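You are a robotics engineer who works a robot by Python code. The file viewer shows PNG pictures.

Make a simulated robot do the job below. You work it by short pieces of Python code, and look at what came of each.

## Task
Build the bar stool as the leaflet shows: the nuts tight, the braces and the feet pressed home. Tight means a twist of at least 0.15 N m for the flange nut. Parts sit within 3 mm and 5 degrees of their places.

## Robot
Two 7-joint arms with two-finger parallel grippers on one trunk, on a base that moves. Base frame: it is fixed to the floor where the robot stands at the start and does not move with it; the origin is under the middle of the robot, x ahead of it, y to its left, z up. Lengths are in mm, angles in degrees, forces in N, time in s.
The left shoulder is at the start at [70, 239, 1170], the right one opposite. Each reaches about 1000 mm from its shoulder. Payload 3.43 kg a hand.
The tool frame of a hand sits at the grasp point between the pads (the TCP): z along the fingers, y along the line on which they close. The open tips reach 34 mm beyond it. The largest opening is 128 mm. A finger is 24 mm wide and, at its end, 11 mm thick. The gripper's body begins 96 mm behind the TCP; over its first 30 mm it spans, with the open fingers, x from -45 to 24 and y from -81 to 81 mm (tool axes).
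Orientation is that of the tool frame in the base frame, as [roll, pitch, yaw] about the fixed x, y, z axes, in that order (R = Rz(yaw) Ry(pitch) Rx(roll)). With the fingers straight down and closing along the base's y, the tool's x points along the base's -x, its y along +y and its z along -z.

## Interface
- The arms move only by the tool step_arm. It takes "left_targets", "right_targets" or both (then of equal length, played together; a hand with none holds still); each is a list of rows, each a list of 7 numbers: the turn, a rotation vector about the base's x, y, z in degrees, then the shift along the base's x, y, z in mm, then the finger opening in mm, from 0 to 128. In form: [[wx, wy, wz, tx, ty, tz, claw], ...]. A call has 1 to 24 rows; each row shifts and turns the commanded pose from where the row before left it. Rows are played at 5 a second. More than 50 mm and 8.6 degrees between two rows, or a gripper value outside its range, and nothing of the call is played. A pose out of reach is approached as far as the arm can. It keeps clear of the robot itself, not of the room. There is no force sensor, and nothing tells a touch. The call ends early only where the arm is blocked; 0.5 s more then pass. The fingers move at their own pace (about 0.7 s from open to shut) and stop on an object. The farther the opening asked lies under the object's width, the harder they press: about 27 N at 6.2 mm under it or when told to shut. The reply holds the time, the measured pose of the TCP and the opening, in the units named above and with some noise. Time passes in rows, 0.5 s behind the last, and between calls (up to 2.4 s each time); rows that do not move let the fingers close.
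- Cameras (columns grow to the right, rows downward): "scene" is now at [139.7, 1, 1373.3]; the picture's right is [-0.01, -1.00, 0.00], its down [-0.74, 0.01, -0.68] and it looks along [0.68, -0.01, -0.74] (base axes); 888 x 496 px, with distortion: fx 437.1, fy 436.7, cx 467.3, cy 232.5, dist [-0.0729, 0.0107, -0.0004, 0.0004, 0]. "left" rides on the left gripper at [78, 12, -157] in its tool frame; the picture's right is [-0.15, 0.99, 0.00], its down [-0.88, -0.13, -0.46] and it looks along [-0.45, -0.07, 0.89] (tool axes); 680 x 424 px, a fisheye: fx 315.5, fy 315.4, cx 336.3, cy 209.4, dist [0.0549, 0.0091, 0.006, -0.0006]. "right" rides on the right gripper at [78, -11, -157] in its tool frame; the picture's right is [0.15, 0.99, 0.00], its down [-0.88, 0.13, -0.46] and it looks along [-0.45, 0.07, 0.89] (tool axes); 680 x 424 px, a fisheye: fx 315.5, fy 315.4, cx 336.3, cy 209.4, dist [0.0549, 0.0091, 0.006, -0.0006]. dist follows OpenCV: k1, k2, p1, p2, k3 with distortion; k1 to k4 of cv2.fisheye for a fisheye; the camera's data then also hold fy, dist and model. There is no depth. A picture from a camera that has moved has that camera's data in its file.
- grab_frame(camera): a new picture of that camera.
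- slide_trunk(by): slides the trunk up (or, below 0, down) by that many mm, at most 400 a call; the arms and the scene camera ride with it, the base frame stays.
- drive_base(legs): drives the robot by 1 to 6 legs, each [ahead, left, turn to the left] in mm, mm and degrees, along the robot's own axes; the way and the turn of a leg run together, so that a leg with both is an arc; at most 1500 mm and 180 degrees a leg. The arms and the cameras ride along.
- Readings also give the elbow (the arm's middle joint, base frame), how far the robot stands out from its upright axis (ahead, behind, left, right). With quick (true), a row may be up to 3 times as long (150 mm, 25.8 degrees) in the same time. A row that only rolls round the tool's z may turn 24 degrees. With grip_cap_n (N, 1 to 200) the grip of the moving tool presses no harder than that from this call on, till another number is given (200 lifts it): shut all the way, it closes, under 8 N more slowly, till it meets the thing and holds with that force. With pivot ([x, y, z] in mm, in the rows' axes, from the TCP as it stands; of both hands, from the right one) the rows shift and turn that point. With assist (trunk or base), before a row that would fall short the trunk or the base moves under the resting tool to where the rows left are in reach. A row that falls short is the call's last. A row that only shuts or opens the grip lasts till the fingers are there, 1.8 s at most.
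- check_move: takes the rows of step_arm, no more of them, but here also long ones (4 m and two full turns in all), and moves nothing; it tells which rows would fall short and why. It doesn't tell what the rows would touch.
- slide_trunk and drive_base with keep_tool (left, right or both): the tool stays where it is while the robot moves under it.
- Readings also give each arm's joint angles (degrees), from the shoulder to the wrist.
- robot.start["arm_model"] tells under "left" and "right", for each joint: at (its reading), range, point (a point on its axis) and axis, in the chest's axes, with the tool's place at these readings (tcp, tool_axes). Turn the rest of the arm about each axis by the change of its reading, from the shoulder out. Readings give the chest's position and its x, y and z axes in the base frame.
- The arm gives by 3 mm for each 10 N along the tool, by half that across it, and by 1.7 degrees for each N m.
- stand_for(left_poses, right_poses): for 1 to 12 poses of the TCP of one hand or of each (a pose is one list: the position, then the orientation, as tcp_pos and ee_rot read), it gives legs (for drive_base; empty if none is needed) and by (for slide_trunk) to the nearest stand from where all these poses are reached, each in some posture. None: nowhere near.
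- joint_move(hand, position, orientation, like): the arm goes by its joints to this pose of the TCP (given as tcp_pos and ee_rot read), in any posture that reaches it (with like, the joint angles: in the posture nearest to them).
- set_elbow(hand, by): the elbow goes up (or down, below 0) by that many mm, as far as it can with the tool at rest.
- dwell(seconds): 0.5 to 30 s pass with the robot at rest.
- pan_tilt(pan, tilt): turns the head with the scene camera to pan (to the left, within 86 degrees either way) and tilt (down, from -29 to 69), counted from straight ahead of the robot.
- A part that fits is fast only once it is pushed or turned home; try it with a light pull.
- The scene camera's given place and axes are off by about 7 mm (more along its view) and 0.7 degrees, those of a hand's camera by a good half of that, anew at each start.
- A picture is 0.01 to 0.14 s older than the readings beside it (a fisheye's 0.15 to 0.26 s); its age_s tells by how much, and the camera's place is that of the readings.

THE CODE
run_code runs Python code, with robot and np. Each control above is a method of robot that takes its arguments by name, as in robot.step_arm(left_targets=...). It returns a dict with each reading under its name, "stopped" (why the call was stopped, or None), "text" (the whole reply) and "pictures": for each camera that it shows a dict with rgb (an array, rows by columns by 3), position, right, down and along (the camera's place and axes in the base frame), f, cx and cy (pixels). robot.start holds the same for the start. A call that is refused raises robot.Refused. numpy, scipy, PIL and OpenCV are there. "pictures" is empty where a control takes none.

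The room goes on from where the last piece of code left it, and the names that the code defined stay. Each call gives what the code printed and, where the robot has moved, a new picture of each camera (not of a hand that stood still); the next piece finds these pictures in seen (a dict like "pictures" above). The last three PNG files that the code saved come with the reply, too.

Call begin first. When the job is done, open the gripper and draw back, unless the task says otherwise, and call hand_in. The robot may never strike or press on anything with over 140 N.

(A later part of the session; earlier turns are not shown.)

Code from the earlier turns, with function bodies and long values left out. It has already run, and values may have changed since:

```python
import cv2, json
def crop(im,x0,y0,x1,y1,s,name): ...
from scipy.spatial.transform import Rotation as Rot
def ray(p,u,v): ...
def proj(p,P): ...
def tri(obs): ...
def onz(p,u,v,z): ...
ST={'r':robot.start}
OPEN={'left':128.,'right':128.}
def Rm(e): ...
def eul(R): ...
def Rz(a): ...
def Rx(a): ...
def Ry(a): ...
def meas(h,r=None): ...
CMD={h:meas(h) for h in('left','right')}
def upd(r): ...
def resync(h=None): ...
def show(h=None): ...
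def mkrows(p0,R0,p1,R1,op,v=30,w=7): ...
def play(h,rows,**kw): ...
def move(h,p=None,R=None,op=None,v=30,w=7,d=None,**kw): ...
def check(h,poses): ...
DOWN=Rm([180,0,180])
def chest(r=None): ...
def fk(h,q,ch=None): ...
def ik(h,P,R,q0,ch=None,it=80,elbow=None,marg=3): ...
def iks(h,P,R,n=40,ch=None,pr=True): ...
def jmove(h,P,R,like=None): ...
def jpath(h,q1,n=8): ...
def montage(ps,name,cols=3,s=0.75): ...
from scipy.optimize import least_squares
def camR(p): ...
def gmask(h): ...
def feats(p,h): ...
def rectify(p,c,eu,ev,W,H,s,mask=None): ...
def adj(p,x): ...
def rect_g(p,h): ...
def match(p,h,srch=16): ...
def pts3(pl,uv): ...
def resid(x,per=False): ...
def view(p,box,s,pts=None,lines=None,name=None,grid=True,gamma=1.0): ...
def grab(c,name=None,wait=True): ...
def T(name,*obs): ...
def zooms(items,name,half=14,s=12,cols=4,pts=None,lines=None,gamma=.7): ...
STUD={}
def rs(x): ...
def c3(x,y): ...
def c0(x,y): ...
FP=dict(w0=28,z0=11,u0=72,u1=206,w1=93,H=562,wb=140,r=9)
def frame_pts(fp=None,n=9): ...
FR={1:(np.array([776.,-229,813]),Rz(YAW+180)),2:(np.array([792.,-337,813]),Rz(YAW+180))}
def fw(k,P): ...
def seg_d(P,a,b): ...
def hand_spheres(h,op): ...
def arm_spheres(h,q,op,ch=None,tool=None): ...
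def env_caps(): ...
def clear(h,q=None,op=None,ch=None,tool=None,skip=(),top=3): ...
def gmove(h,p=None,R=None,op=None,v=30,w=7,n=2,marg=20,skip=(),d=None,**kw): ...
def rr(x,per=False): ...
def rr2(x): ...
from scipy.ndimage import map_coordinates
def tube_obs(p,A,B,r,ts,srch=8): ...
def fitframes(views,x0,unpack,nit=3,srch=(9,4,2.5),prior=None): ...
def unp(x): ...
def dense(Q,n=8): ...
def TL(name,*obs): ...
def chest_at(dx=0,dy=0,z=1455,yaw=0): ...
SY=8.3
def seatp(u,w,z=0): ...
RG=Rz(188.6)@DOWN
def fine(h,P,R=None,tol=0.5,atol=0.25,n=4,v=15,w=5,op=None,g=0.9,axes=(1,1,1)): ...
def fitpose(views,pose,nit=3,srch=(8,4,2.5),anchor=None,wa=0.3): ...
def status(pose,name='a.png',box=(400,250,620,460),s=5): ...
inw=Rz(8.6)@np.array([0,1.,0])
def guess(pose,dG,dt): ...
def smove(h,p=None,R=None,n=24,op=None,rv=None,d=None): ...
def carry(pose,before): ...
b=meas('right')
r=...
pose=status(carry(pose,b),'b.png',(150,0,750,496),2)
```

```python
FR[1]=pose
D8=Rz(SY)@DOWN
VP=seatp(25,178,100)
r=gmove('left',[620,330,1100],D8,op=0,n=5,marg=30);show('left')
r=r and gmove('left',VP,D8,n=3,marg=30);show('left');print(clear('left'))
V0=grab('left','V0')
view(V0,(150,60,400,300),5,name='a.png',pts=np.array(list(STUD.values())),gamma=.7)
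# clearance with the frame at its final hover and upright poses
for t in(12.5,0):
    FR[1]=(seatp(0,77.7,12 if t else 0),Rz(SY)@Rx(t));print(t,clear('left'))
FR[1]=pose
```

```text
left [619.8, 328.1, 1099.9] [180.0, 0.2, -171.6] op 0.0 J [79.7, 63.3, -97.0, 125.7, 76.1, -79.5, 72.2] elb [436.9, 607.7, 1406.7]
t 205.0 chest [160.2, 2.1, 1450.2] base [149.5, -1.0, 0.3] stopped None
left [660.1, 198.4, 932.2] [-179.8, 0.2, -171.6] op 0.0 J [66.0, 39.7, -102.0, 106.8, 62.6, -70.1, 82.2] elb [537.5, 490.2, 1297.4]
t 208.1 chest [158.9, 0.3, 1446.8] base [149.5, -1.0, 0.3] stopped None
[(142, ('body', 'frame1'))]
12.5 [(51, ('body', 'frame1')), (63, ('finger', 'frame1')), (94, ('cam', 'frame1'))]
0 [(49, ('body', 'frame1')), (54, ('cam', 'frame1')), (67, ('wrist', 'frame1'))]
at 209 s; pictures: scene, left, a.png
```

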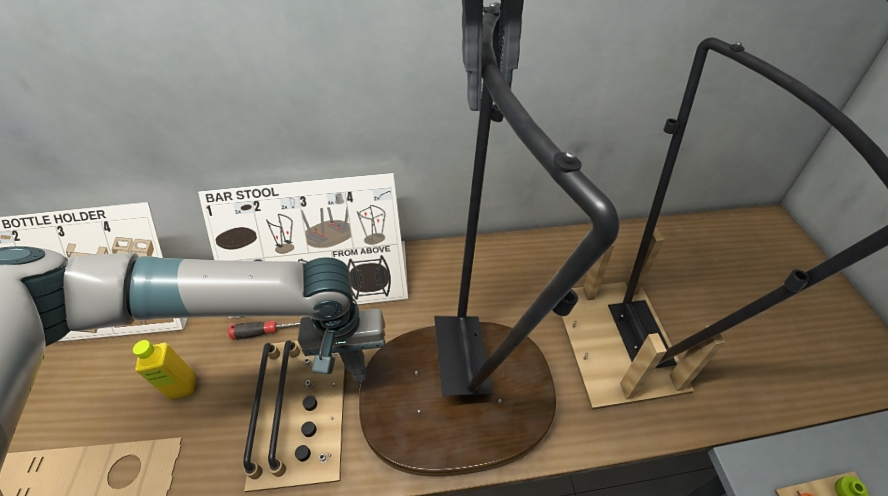

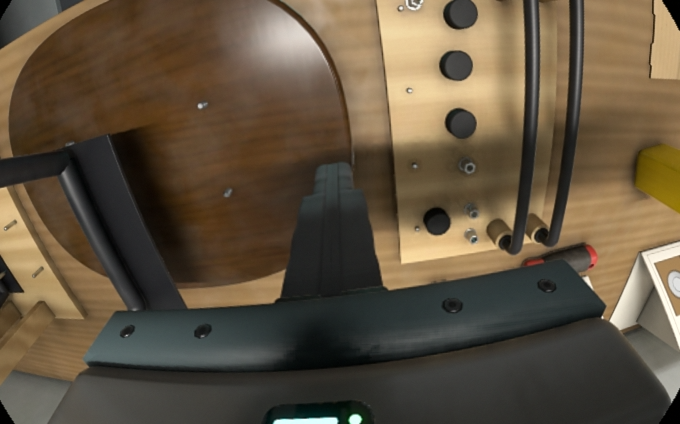

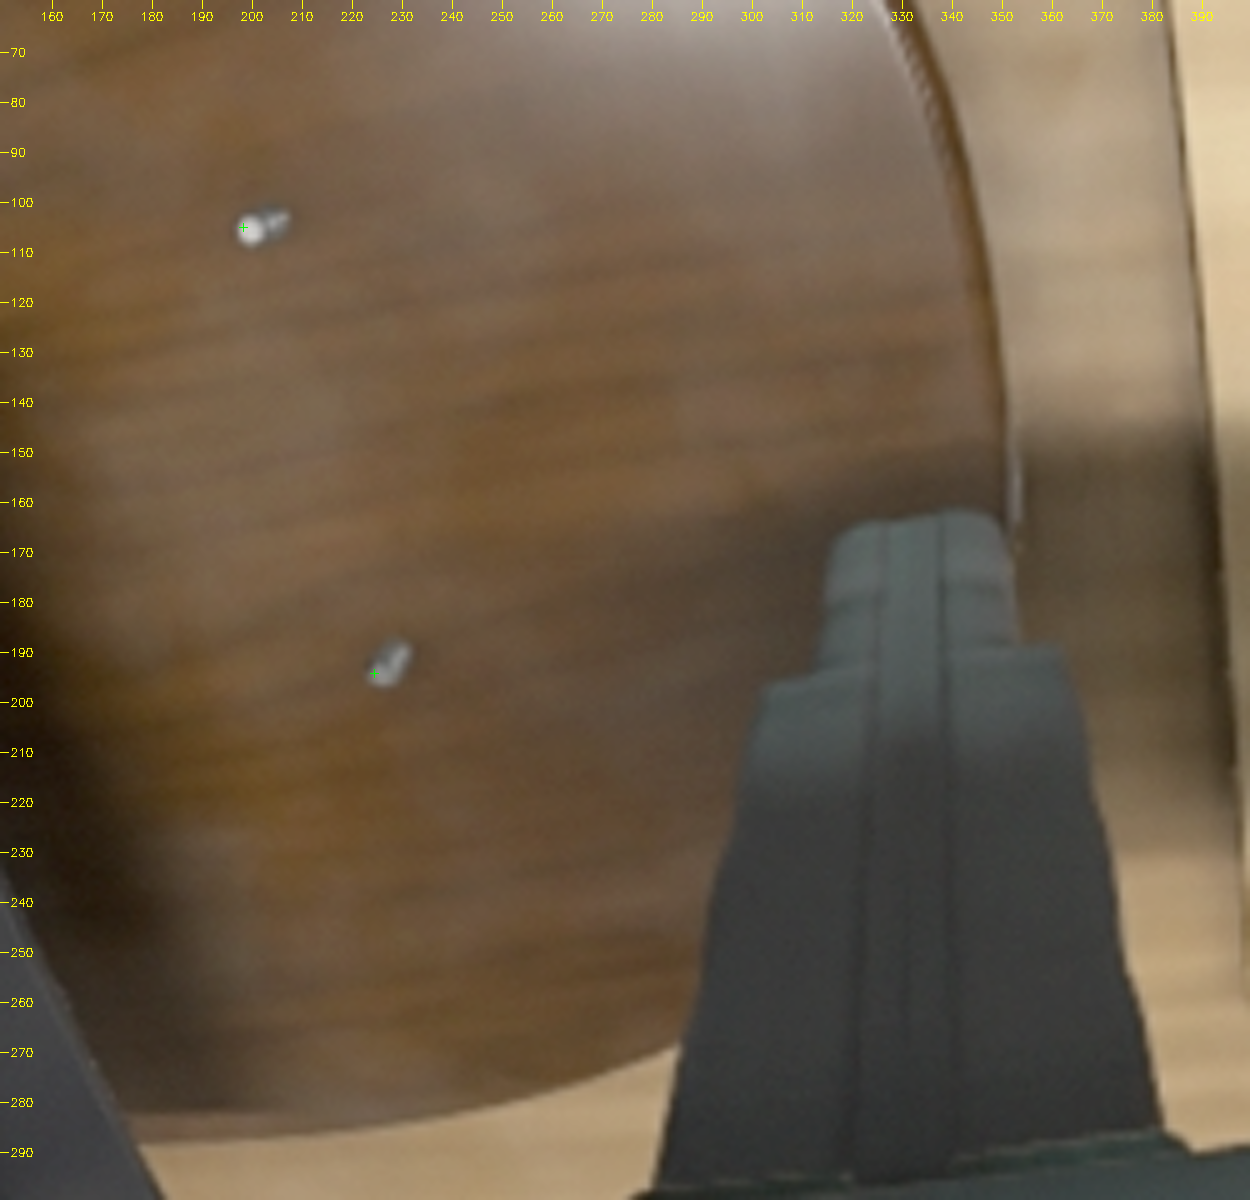

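```python
UVL={'N':np.array([199.6,105.5]),'F':np.array([226.3,194.2])}
b=meas('right');tgt=seatp(0,77.7,0);tgt[2]=858
d=tgt-pose[0];print(d)
r=smove('right',d=d,n=18);show('right')
pose=carry(pose,b)
def status3(pose):
    p=grab('right');sc=grab('scene',wait=False);l=grab('left',wait=False);P,R=meas('right')
    pose=fitpose([sc,p,l],pose,anchor=P+R@np.array([0,0,-2.]),wa=0.1)
    print('in hand',((fw(pose,[0,FP['wb'],FP['H']])-P)@R).round(1));return pose,l,sc
pose,l,s=status3(pose)
HOL=[[-39.7,0,0],[39.7,0,0]]
view(l,(150,40,330,280),5,name='a.png',pts=fw(pose,HOL),gamma=.55)
view(s,(360,320,480,450),8,name='b.png',pts=fw(pose,HOL),gamma=.55)
```

```text
[-64.16376451 120.24961746 -20.18520602]
right [653.2, 98.8, 1438.3] [-179.9, 0.1, -171.7] op 19.4 J [115.2, 4.2, -85.9, 91.3, -65.0, 95.0, -99.0] elb [608.5, -235.3, 1636.1]
t 212.5 chest [159.3, 2.3, 1448.4] base [149.5, -1.0, 0.3] stopped None
n 31 med 0.36 r 9.13
origin [650.8  99.  864.7] rpy [12.79  0.51  8.46] grasp [ 655.9   99.2 1441.9]
in hand [-2.8 -0.2 -3.5]
at 213 s; pictures: scene, right, a.png, b.png
```

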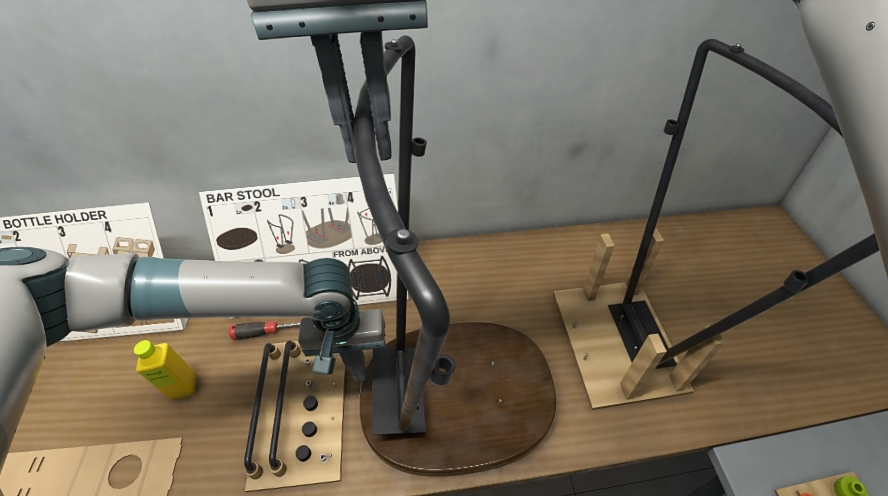

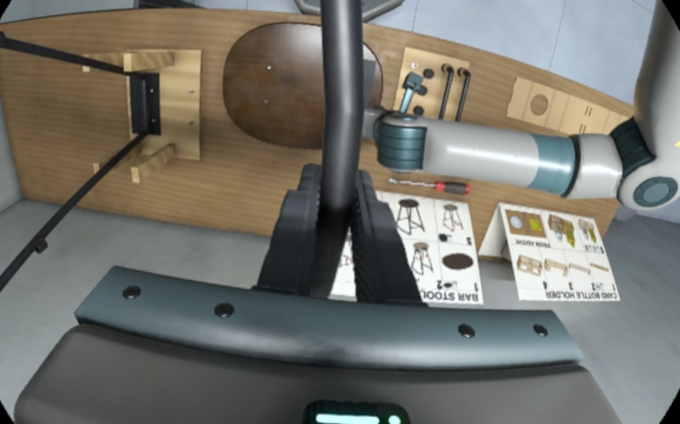

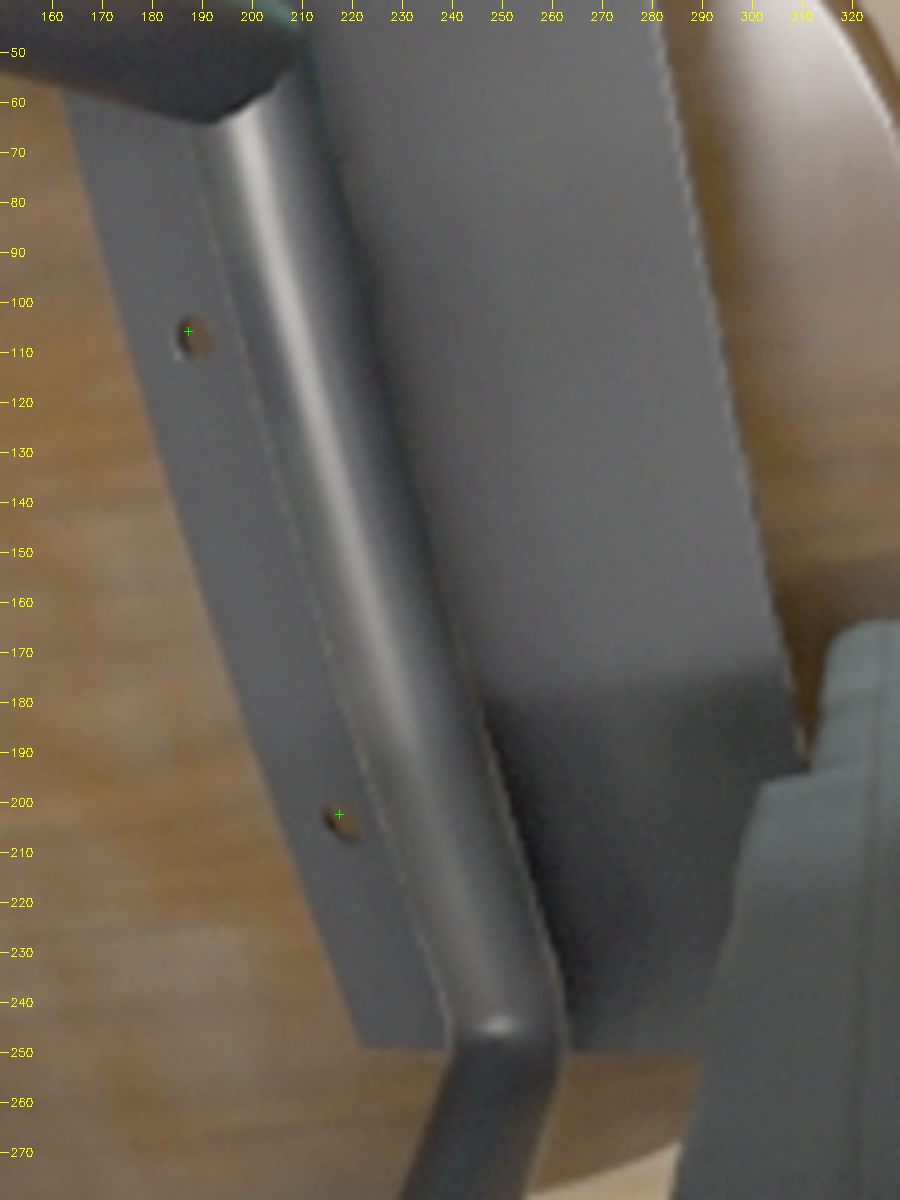

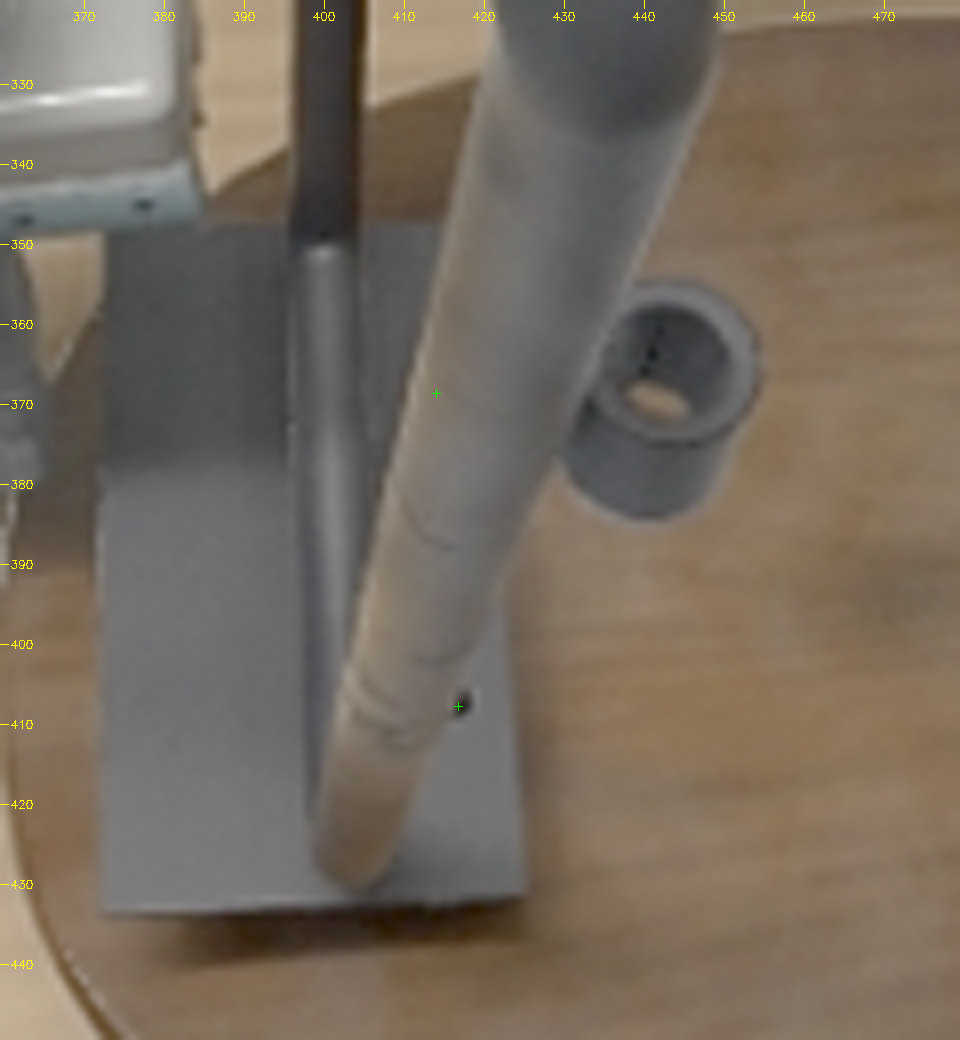

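```python
def gray(p): return cv2.cvtColor(p['rgb'],cv2.COLOR_RGB2GRAY).astype(np.float32)
def track(ref,p,uv,hw=10,srch=8):
    x,y=np.round(uv).astype(int);a=hw+srch;g0,g1=gray(ref),gray(p)
    g0=cv2.copyMakeBorder(g0,40,40,40,40,cv2.BORDER_REPLICATE);g1=cv2.copyMakeBorder(g1,40,40,40,40,cv2.BORDER_REPLICATE);x+=40;y+=40
    c=cv2.matchTemplate(g1[y-a:y+a+1,x-a:x+a+1],g0[y-hw:y+hw+1,x-hw:x+hw+1],cv2.TM_CCOEFF_NORMED)
    _,mx,_,(i,j)=cv2.minMaxLoc(c)
    if min(i,j)==0 or max(i,j)==2*srch: return None,0
    dx=0.5*(c[j,i-1]-c[j,i+1])/(c[j,i-1]-2*c[j,i]+c[j,i+1]);dy=0.5*(c[j-1,i]-c[j+1,i])/(c[j-1,i]-2*c[j,i]+c[j+1,i])
    return np.array(uv,float)+[i+dx-srch,j+dy-srch],mx
def register(p,ref,marks,pr=False):
    """marks: (u,v,z) static things in ref; gives p with its pose corrected to agree with ref"""
    X=[];U=[]
    for u,v,z in marks:
        uv,mx=track(ref,p,(u,v))
        if mx>0.8: X.append(onz(ref,u,v,z));U.append(uv)
    if len(X)<2: print('no registration');return p
    X=np.array(X);U=np.array(U)
    s=least_squares(lambda x:np.r_[(proj(adj(p,x),X)-U).ravel(),x[:3]*1.5,x[3:]*0.15],np.zeros(6),loss='soft_l1',f_scale=.3)
    if pr: print('reg',len(X),s.x.round(2),np.abs(s.fun[:-6]).max().round(2))
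    return adj(p,s.x)
MK=[(460,14,819),(456,65,819),(460,123,819),(436,221,819),(467,166,815),(472,211,815),(409,90,809),(401,261,806),(38,272,825),(10,224,825)]
def hole_err(p,ref,suv,huv,zs=840.7,zh=None):
    Sx=[onz(ref,*suv[k],zs) for k in'NF'];L=np.linalg.norm(Sx[1]-Sx[0])
    zz=np.arange(825,900,0.1);Ls=[np.linalg.norm(onz(p,*huv['N'],z)-onz(p,*huv['F'],z)) for z in zz[[0,-1]]]
    z=np.interp(L,Ls[::-1],zz[[-1,0]])
    if zh is None: zh=z
    Hx=[onz(p,*huv[k],zh) for k in'NF']
    e=[Rz(-SY)@(s-h) for s,h in zip(Sx,Hx)]
    print('L',L.round(2),'z from scale',z.round(1),'stud-hole (u,w): N',e[0][:2].round(2),'F',e[1][:2].round(2))
    return np.mean(e,0),np.degrees((e[1][1]-e[0][1])/L)
lr=register(l,V0,MK,True)
print(hole_err(lr,V0,UVL,{'N':(188.7,107.3),'F':(218,204)}))
zooms([(V0,UVL['N']),(V0,UVL['F']),(l,(188.7,107.3)),(l,(218,204))],'a.png',half=10,s=16,gamma=.55)
```

```text
reg 10 [ 0.05 -0.04  0.14 -0.29  0.11  0.5 ] 0.15
L 78.95 z from scale 865.0 stud-hole (u,w): N [ 2.44 -2.5 ] F [ 2.44 -1.46]
(array([  2.4360828 ,  -1.97848635, -24.34338923]), np.float64(0.751723503725755))
at 213 s; pictures: a.png
```

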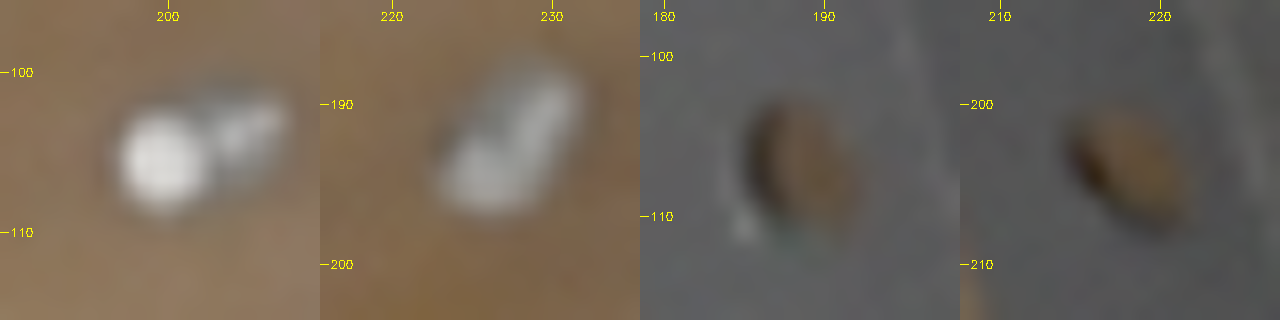

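```python
b=meas('right')
r=smove('right',d=Rz(SY)@np.array([2.4,-2,0])+[0,0,-17],R=Rz(0.5)@CMD['right'][1],n=10);show('right')
pose=carry(pose,b);upd(robot.dwell(seconds=1))
l=register(grab('left'),V0,MK,True)
l2=register(grab('left',wait=False),V0,MK,True)
zooms([(q,UVL[k]) for q in(l,l2) for k in 'NF'],'a.png',half=14,s=14,gamma=.55,pts=np.array([onz(V0,*UVL[k],840.7) for k in'NF']))
```

```text
right [654.8, 98.1, 1420.9] [-179.8, 0.0, -171.2] op 19.4 J [113.8, 4.5, -86.6, 92.4, -66.3, 94.0, -99.1] elb [614.8, -239.5, 1624.6]
t 215.0 chest [159.4, 2.3, 1448.4] base [149.5, -1.0, 0.3] stopped None
reg 10 [ 0.05 -0.05  0.13 -0.05  0.14  0.49] 0.19
reg 10 [ 0.05 -0.06  0.14 -0.03  0.11  0.51] 0.21
at 217 s; pictures: scene, right, a.png
```

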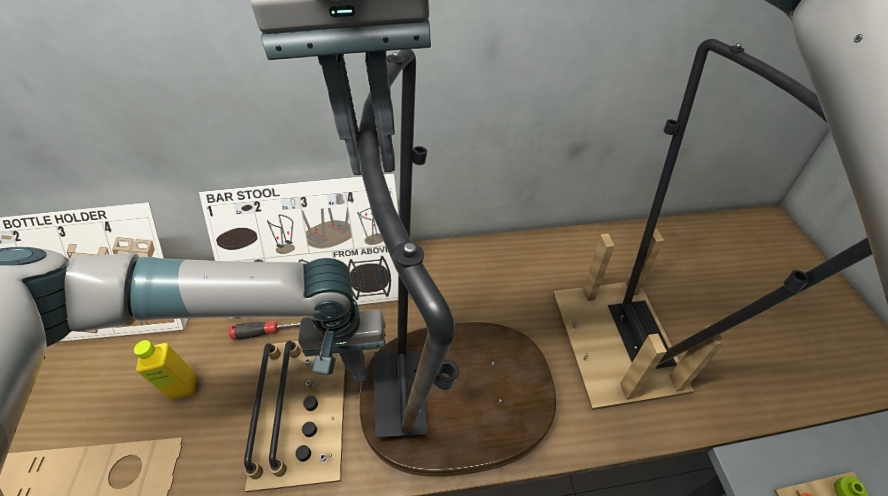

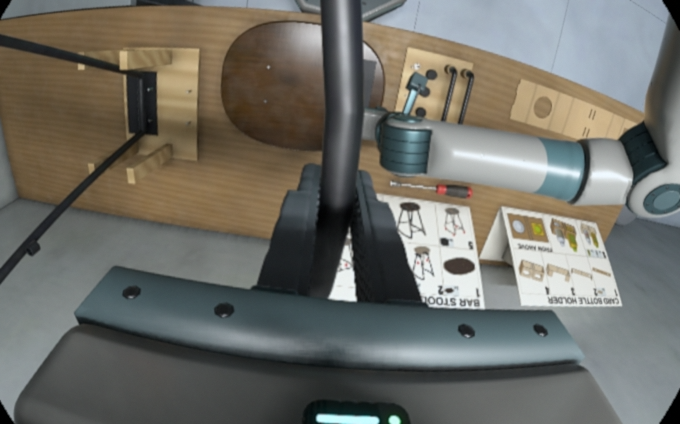

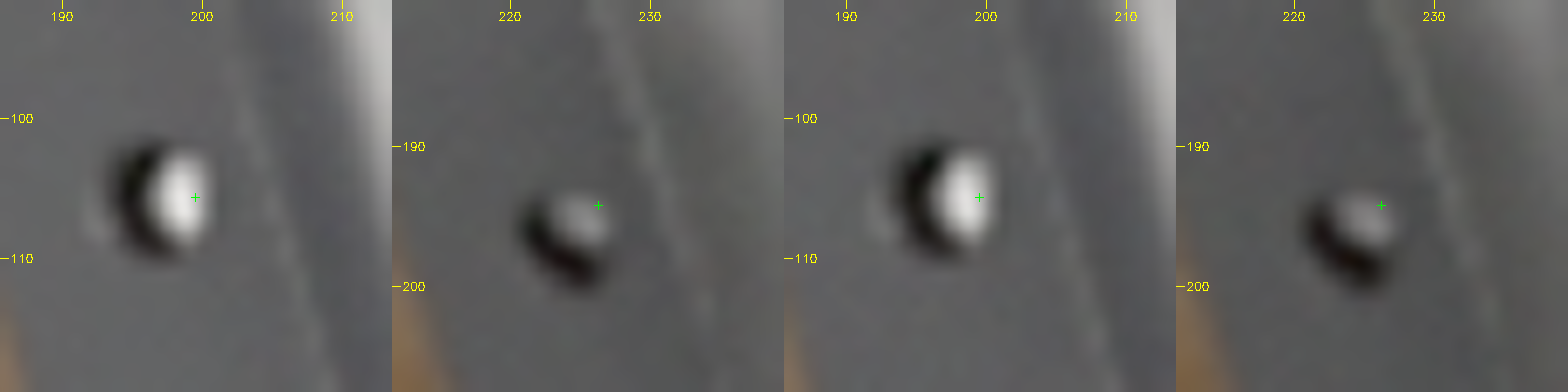

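```python
e,a=hole_err(l2,V0,UVL,{'N':(197.2,106),'F':(224.2,196.8)})
e,a=hole_err(l2,V0,UVL,{'N':(197.2,106),'F':(224.2,196.8)},zh=847.3);print(e,a)
ims=[]
SX=np.array([onz(V0,*UVL[k],840.7) for k in'NF'])
r=smove('right',d=Rz(SY)@np.array([e[0],e[1],0])+[0,0,-3],n=5);show('right')
l3=register(grab('left'),V0,MK,True)
zooms([(q,UVL[k]) for q in(l3,) for k in 'NF'],'a.png',half=14,s=14,gamma=.55,pts=SX)
```

```text
L 78.95 z from scale 847.4 stud-hole (u,w): N [ 0.59 -1.11] F [ 0.59 -0.48]
L 78.95 z from scale 847.4 stud-hole (u,w): N [ 0.59 -1.09] F [ 0.57 -0.45]
[ 0.57521306 -0.76952622 -6.6       ] 0.4598688470654829
right [657.0, 95.0, 1417.9] [-179.7, 0.0, -171.1] op 19.4 J [113.5, 4.6, -86.8, 92.6, -66.6, 93.9, -99.2] elb [614.1, -241.8, 1620.4]
t 217.9 chest [159.4, 2.2, 1448.4] base [149.5, -1.0, 0.3] stopped None
reg 10 [ 0.04 -0.05  0.14 -0.11  0.08  0.49] 0.17
at 218 s; pictures: scene, a.png
```

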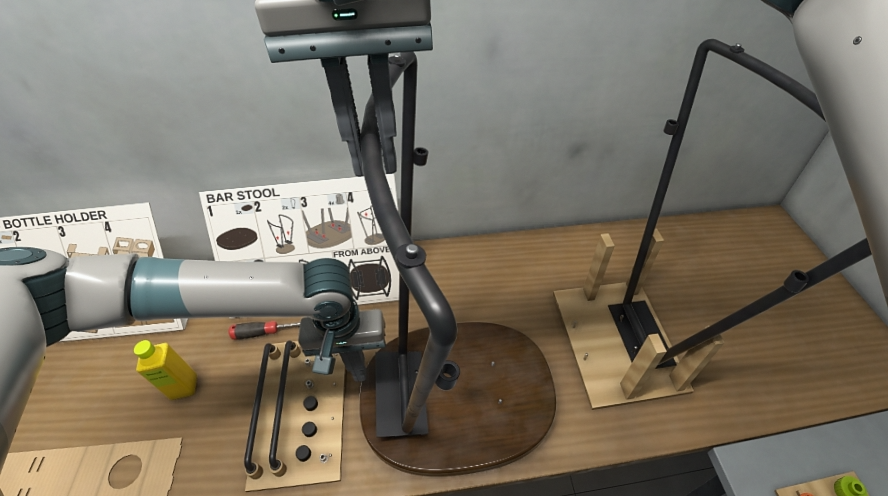

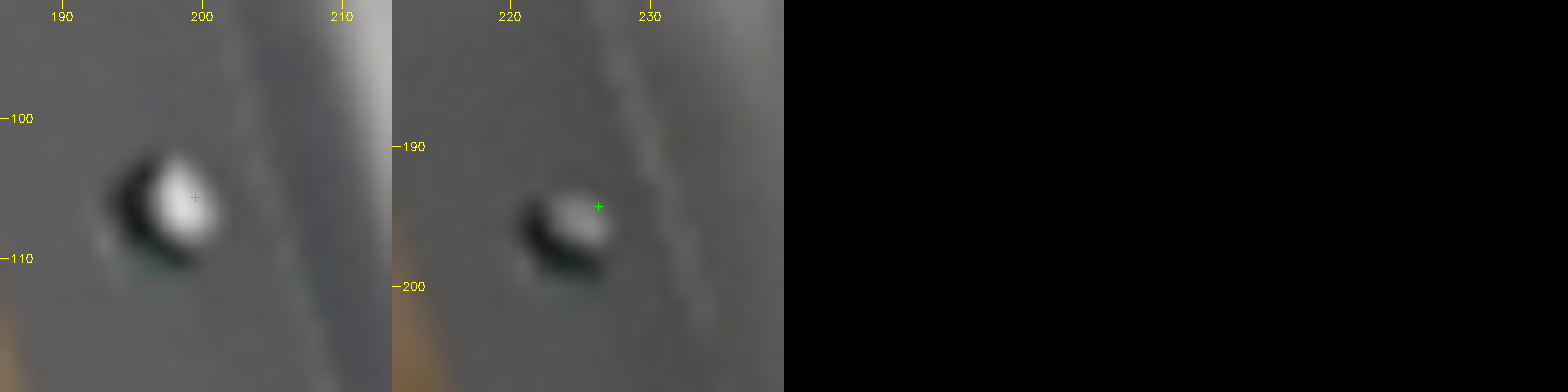

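```python
e,a=hole_err(l3,V0,UVL,{'N':(197.3,106.8),'F':(224.3,196.5)},zh=844.3);print(e,a)
r=smove('right',d=Rz(SY)@np.array([e[0],e[1],0]),n=4);show('right')
l4=register(grab('left'),V0,MK,True)
zooms([(q,UVL[k]) for q in(l3,l4) for k in 'NF'],'a.png',half=14,s=14,gamma=.55,pts=SX)
```

```text
L 78.95 z from scale 844.7 stud-hole (u,w): N [-0.22  0.44] F [-0.34  0.8 ]
[-0.28026715  0.62180151 -3.6       ] 0.2578530403257722
right [655.5, 96.9, 1418.0] [-179.8, -0.1, -171.3] op 19.4 J [113.6, 4.6, -86.8, 92.7, -66.6, 93.9, -99.0] elb [614.3, -239.0, 1623.7]
t 219.5 chest [159.4, 2.2, 1448.4] base [149.5, -1.0, 0.3] stopped None
reg 10 [ 0.05 -0.05  0.14 -0.08  0.13  0.45] 0.16
at 220 s; pictures: scene, a.png
```

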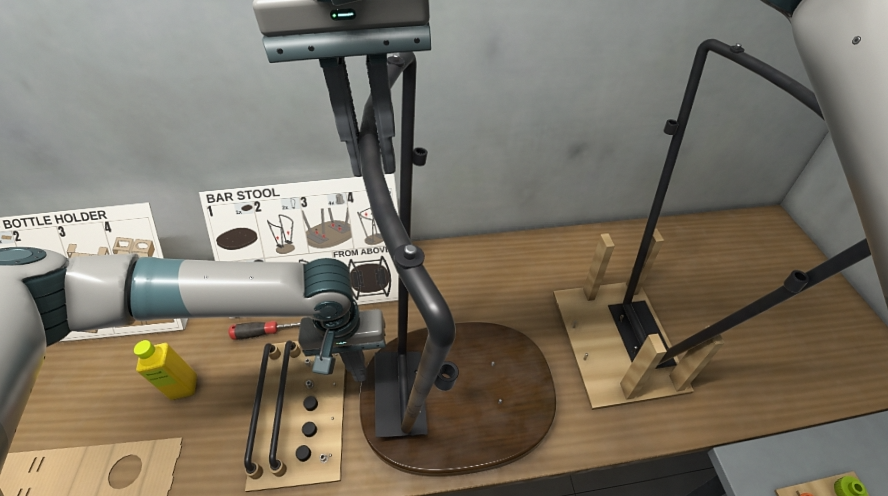

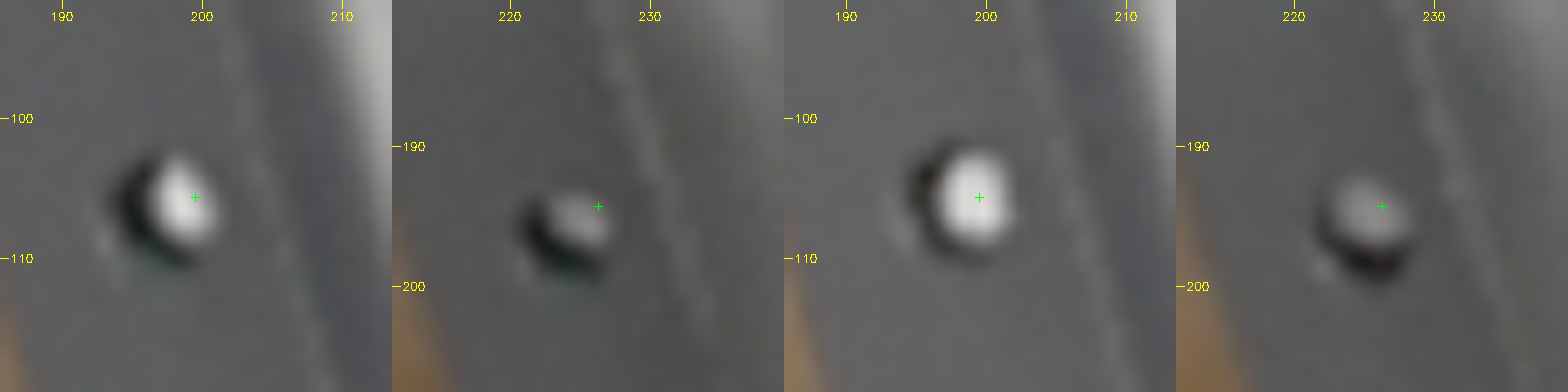

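```python
ls=[]
for dz in(-3.5,-3.5):
    r=smove('right',d=[0,0,dz],n=5);print(meas('right')[0])
    ls.append(register(grab('left'),V0,MK))
zooms([(q,UVL[k]) for q in ls for k in 'NF'],'a.png',half=14,s=14,gamma=.55,pts=SX)
```

```text
[ 654.7   97.8 1416.5]
[ 654.7   98.  1416.4]
at 223 s; pictures: scene, a.png
```

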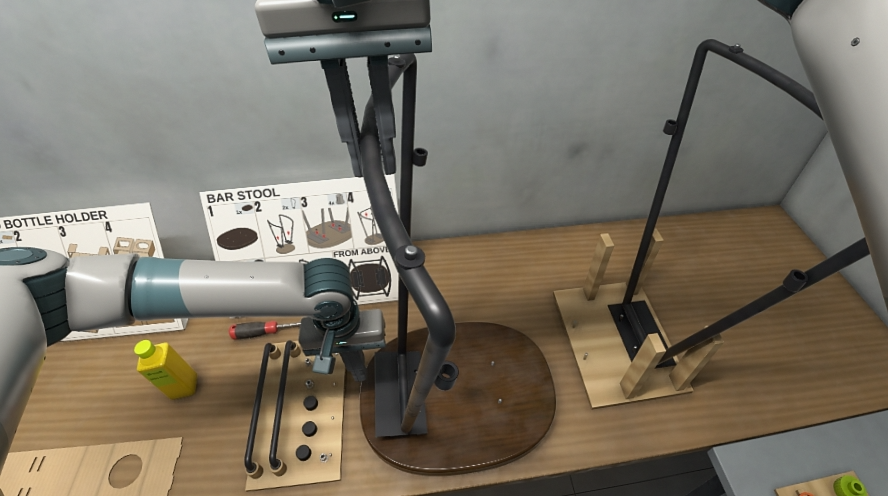

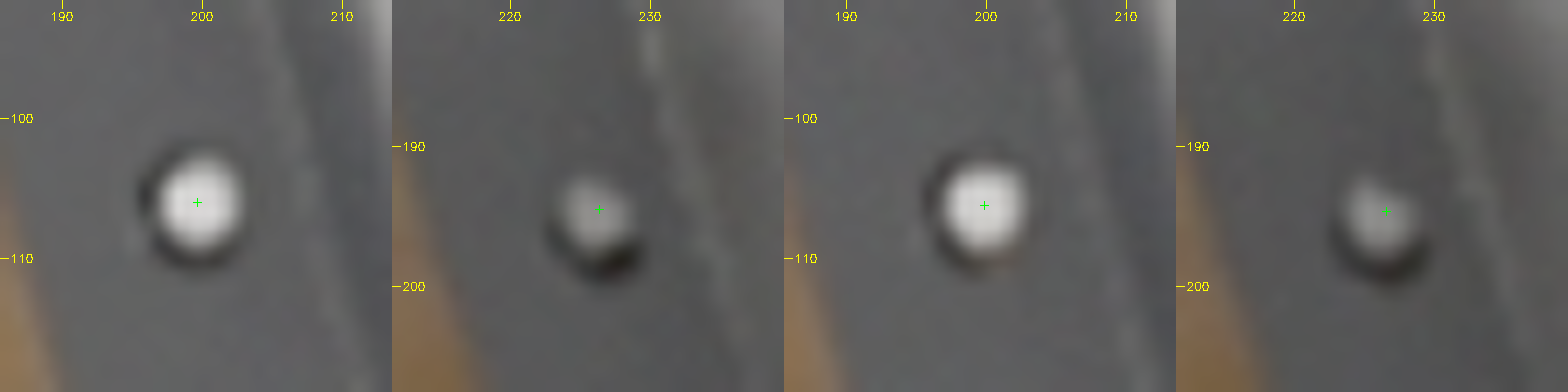

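```python
out=Rz(SY)@np.array([0,1.,0]);uu=Rz(SY)@np.array([1.,0,0])
ls=[]
r=smove('right',d=[0,0,1.5],n=3)
for k in range(2):
    r=smove('right',d=out*15+[0,0,-0.3],n=8);print(meas('right')[0],CMD['right'][0].round(1))
    ls.append(register(grab('left'),V0,MK))
zooms([(q,UVL[k]) for q in ls for k in 'NF'],'a.png',half=14,s=14,gamma=.55,pts=SX)
```

```text
[ 653.   111.6 1417. ] [ 656.6  113.4 1412. ]
[ 649.9  128.1 1415.7] [ 654.5  128.2 1411.7]
at 229 s; pictures: scene, right, a.png
```

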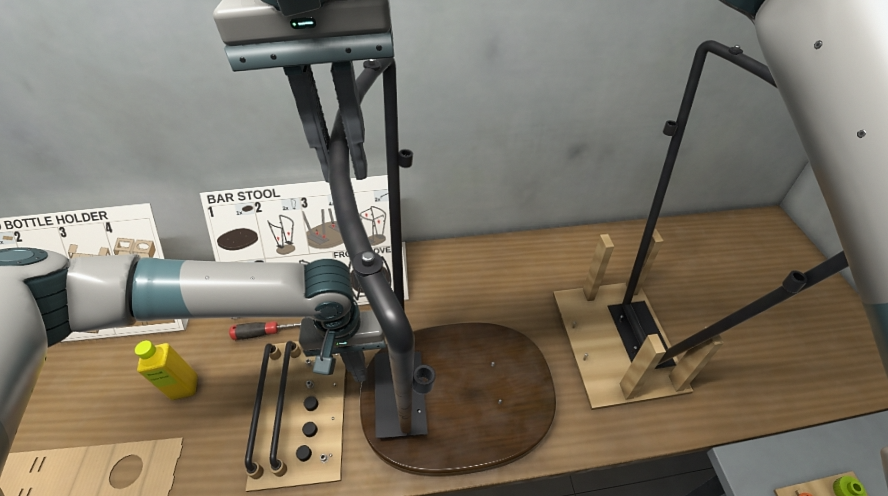

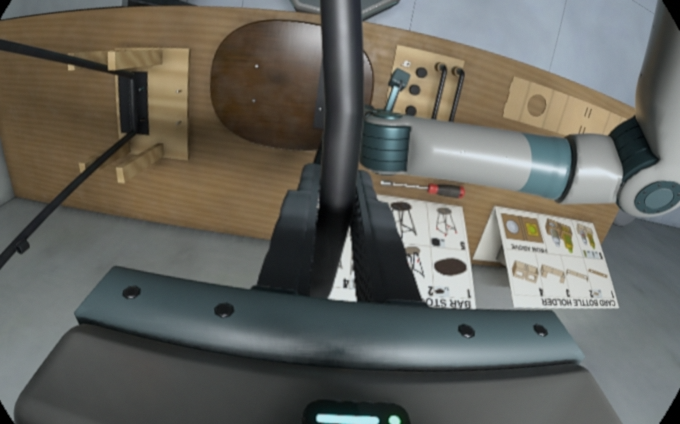

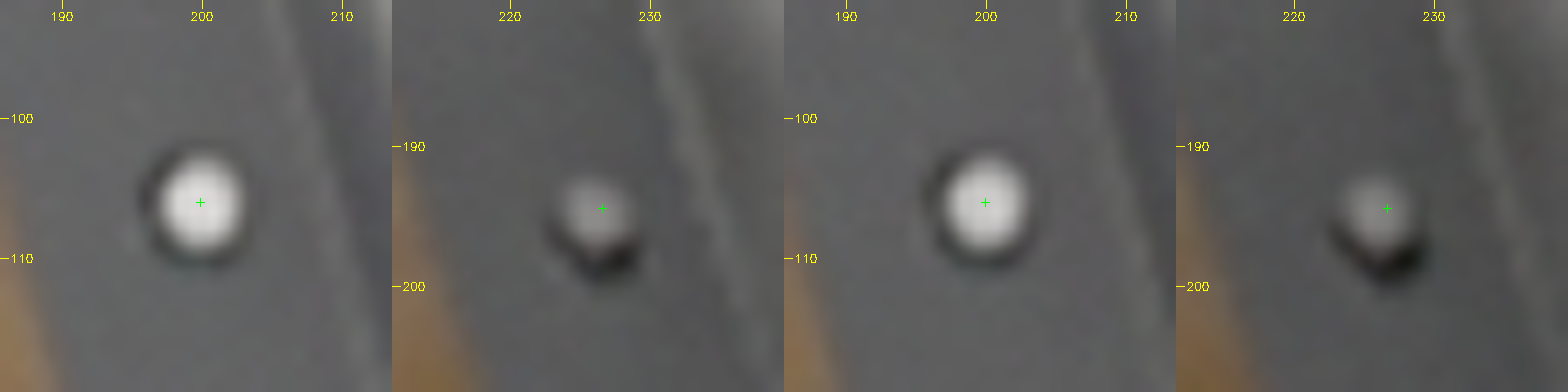

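```python
r=smove('right',d=-out*30+[0,0,0.6],n=12);print(meas('right')[0],CMD['right'][0].round(1))
lref=register(grab('left'),V0,MK)
def edge_pt(p,uv,n,L=5,avg=6):
    g=p['rgb'].astype(float);g=g[...,0]-g[...,2];n=np.array(n,float)/np.linalg.norm(n);d=np.array([-n[1],n[0]]);s=np.arange(-L,L+.01,.1)
    pr=np.mean([map_coordinates(g,[uv[1]+s*n[1]+k*d[1],uv[0]+s*n[0]+k*d[0]],order=1) for k in np.arange(-avg,avg+1)],0)
    a,b=pr[:10].mean(),pr[-10:].mean();t=np.clip((pr-a)/(b-a),0,1)
    return np.array(uv)+n*(L-t.sum()*0.1)
view(lref,(165,60,290,260),6,name='b.png',gamma=.55)
ls=[lref]
def retry(du,dw,dyaw=0,up=7,down=8):
    smove('right',d=[0,0,up],n=5)
    smove('right',d=uu*du+out*dw,R=Rz(dyaw)@CMD['right'][1],n=4);upd(robot.dwell(seconds=1.0))
    lh=register(grab('left',wait=False),V0,MK);zh=meas('right')[0]
    smove('right',d=[0,0,-down],n=10);l=register(grab('left'),V0,MK);print('hover',zh,'down',meas('right')[0],CMD['right'][0].round(1))
    return lh,l
ls+=retry(-0.8,-0.5)
zooms([(q,UVL[k]) for q in ls for k in 'NF'],'a.png',half=10,s=14,cols=6,gamma=.55,pts=SX)
```

```text
[ 654.5   98.6 1416.4] [ 658.8   98.5 1412.3]
hover [ 653.8   95.1 1419.5] down [ 654.6   96.2 1410.8] [ 658.1   97.9 1411.3]
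at 238 s; pictures: scene, right, b.png, a.png
```

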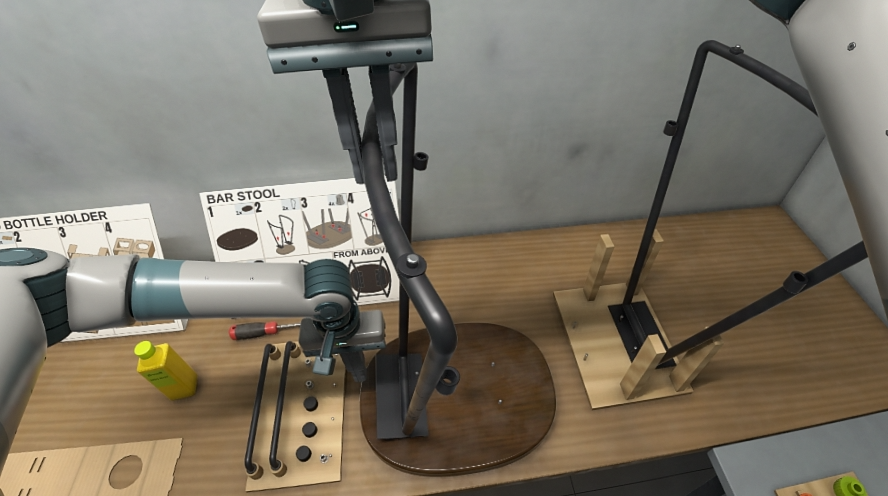

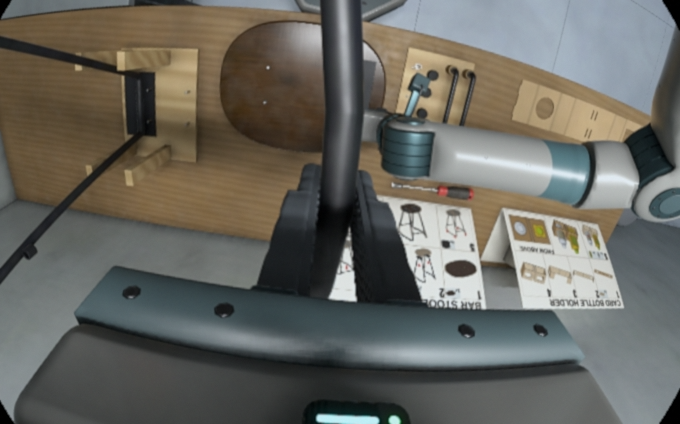

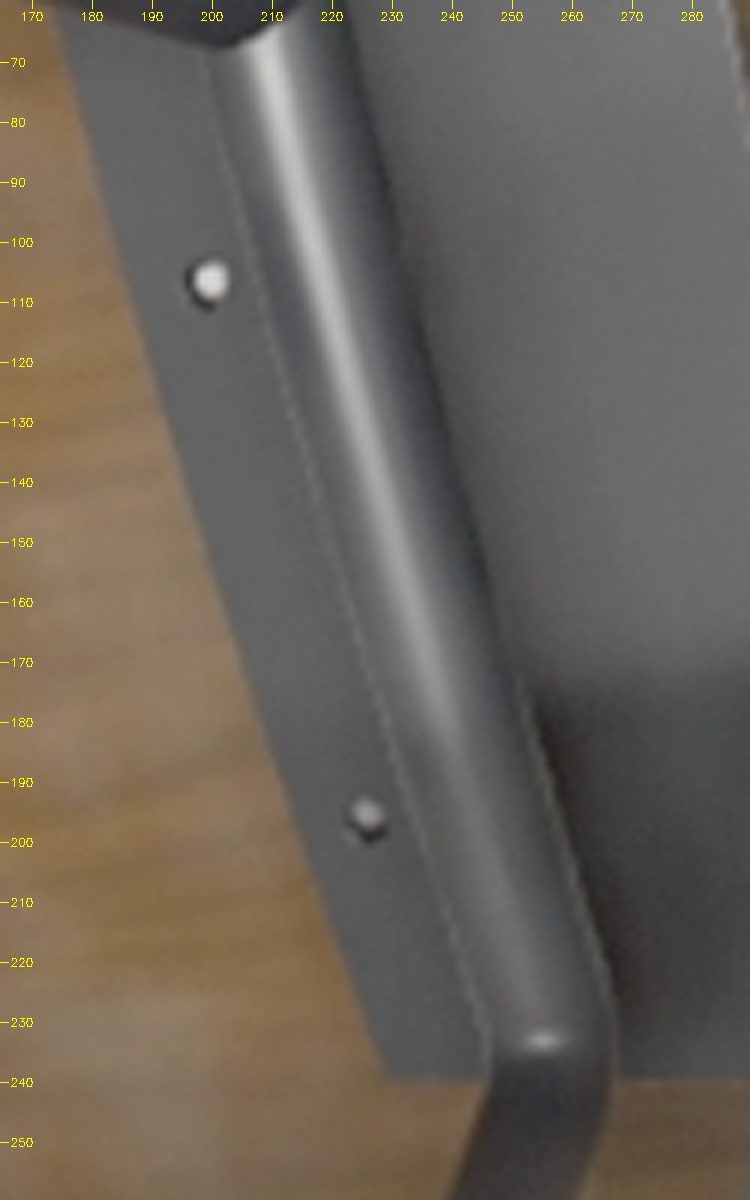

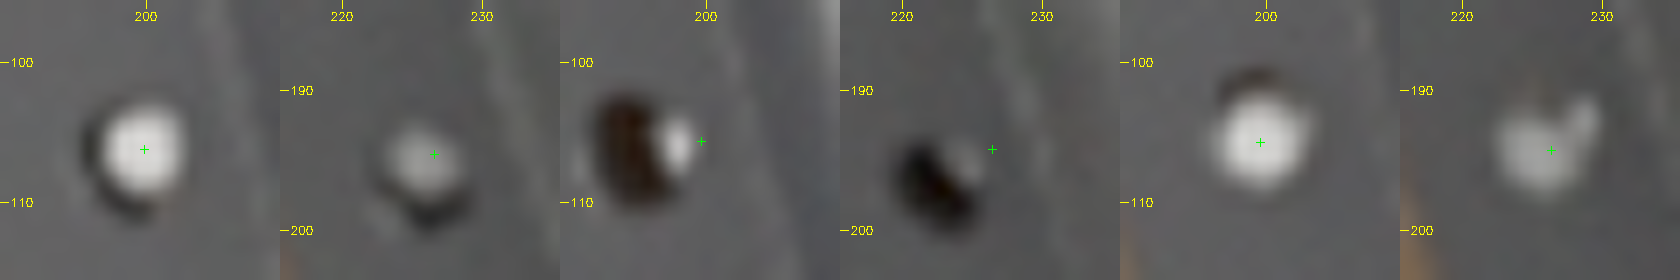

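```python
def arc(h,outv,t0,t1,n=16,Rr=582,a0=13.8):
    ts=t0+(t1-t0)*(1-np.cos(np.linspace(0,np.pi,n+1)))/2
    a=np.radians(a0-ts);P=np.outer(Rr*np.sin(a),outv)+np.outer(Rr*np.cos(a),[0,0,1])
    return play(h,[[0,0,0]+list(d)+[OPEN[h]] for d in np.diff(P,axis=0)])
smove('right',d=[0,0,-3.5],n=5);print(meas('right')[0],CMD['right'][0].round(1))
ls=[]
for t0,t1 in[(12.9,8),(8,3)]:
    arc('right',out,t0,t1);print(meas('right')[0],CMD['right'][0].round(1))
    pose,l,s=status3((seatp(0,77.7,3),Rz(SY)@Rx(t1)));ls.append(register(l,V0,MK))
zooms([(q,UVL[k]) for q in ls for k in 'NF'],'a.png',half=14,s=12,cols=4,gamma=.55,pts=SX)
```

```text
[ 655.3   98.2 1408.9] [ 658.1   97.9 1407.8]
[ 647.6  145.3 1406.8] [ 650.9  147.1 1404.9]
n 56 med 0.43 r 9.13
origin [655.2  97.6 833.6] rpy [ 7.89 -0.52  8.82] grasp [ 642.5  145.  1408.8]
in hand [ 5.1  0.4 -2. ]
[ 638.6  196.6 1399.8] [ 643.7  196.8 1397.6]
n 68 med 0.38 r 8.9
origin [654.1  97.8 834.2] rpy [ 2.9  -0.39  8.63] grasp [ 635.5  194.7 1402.9]
in hand [ 3.3 -1.7 -3.1]
at 247 s; pictures: scene, right, a.png
```

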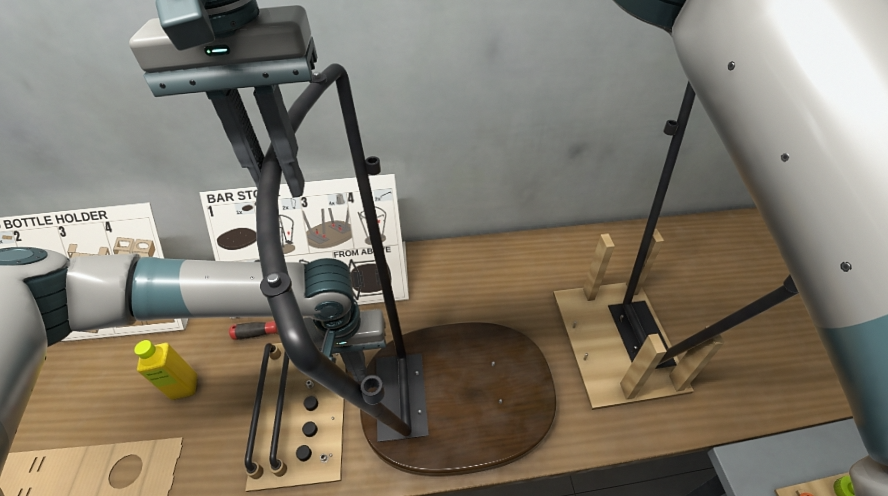

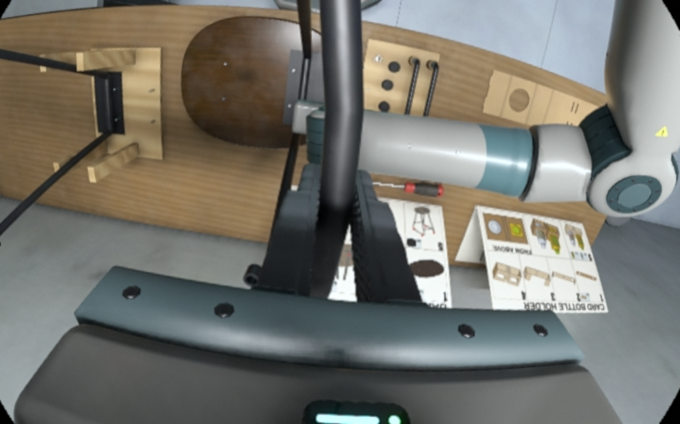

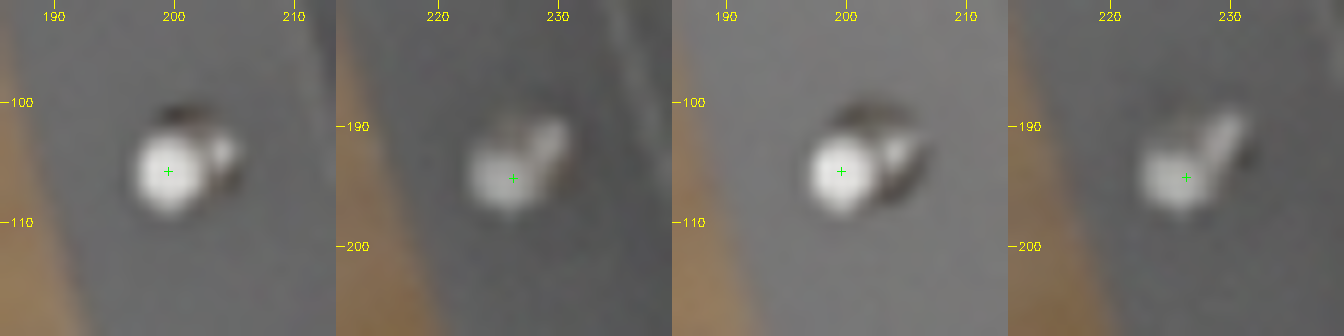

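```python
arc('right',out,2.9,0,n=12);smove('right',d=[0,0,-1.5],n=3);print(meas('right')[0],CMD['right'][0].round(1))
pose,l,s=status3((seatp(0,77.7,2),Rz(SY)))
move('right',op=30);move('right',op=30);upd(robot.dwell(seconds=1.5));show('right')
pose,l,s=status3(pose)
view(grab('right'),(260,120,420,320),4,name='a.png',gamma=.6)
view(register(l,V0,MK),(165,40,320,260),4,name='b.png',gamma=.55)
```

```text
[ 635.6  224.4 1393.8] [ 639.5  225.2 1389.8]
n 66 med 0.32 r 8.82
origin [655.7  97.9 832.5] rpy [-0.24 -0.32  8.42] grasp [ 633.6  225.6 1395. ]
in hand [ 1.7  2.2 -0.6]
right [636.4, 224.9, 1390.2] [-179.7, 0.0, -171.4] op 30.1 J [112.4, -12.5, -88.3, 77.2, -68.2, 91.8, -98.2] elb [600.2, -112.6, 1609.9]
t 253.7 chest [156.8, 1.9, 1449.1] base [149.5, -1.0, 0.3] stopped None
n 67 med 0.27 r 8.97
origin [654.4  96.8 833. ] rpy [ 0.22 -0.28  8.62] grasp [ 632.9  220.1 1396.5]
in hand [ 4.2 -4.2 -6.3]
at 255 s; pictures: scene, right, a.png, b.png
```

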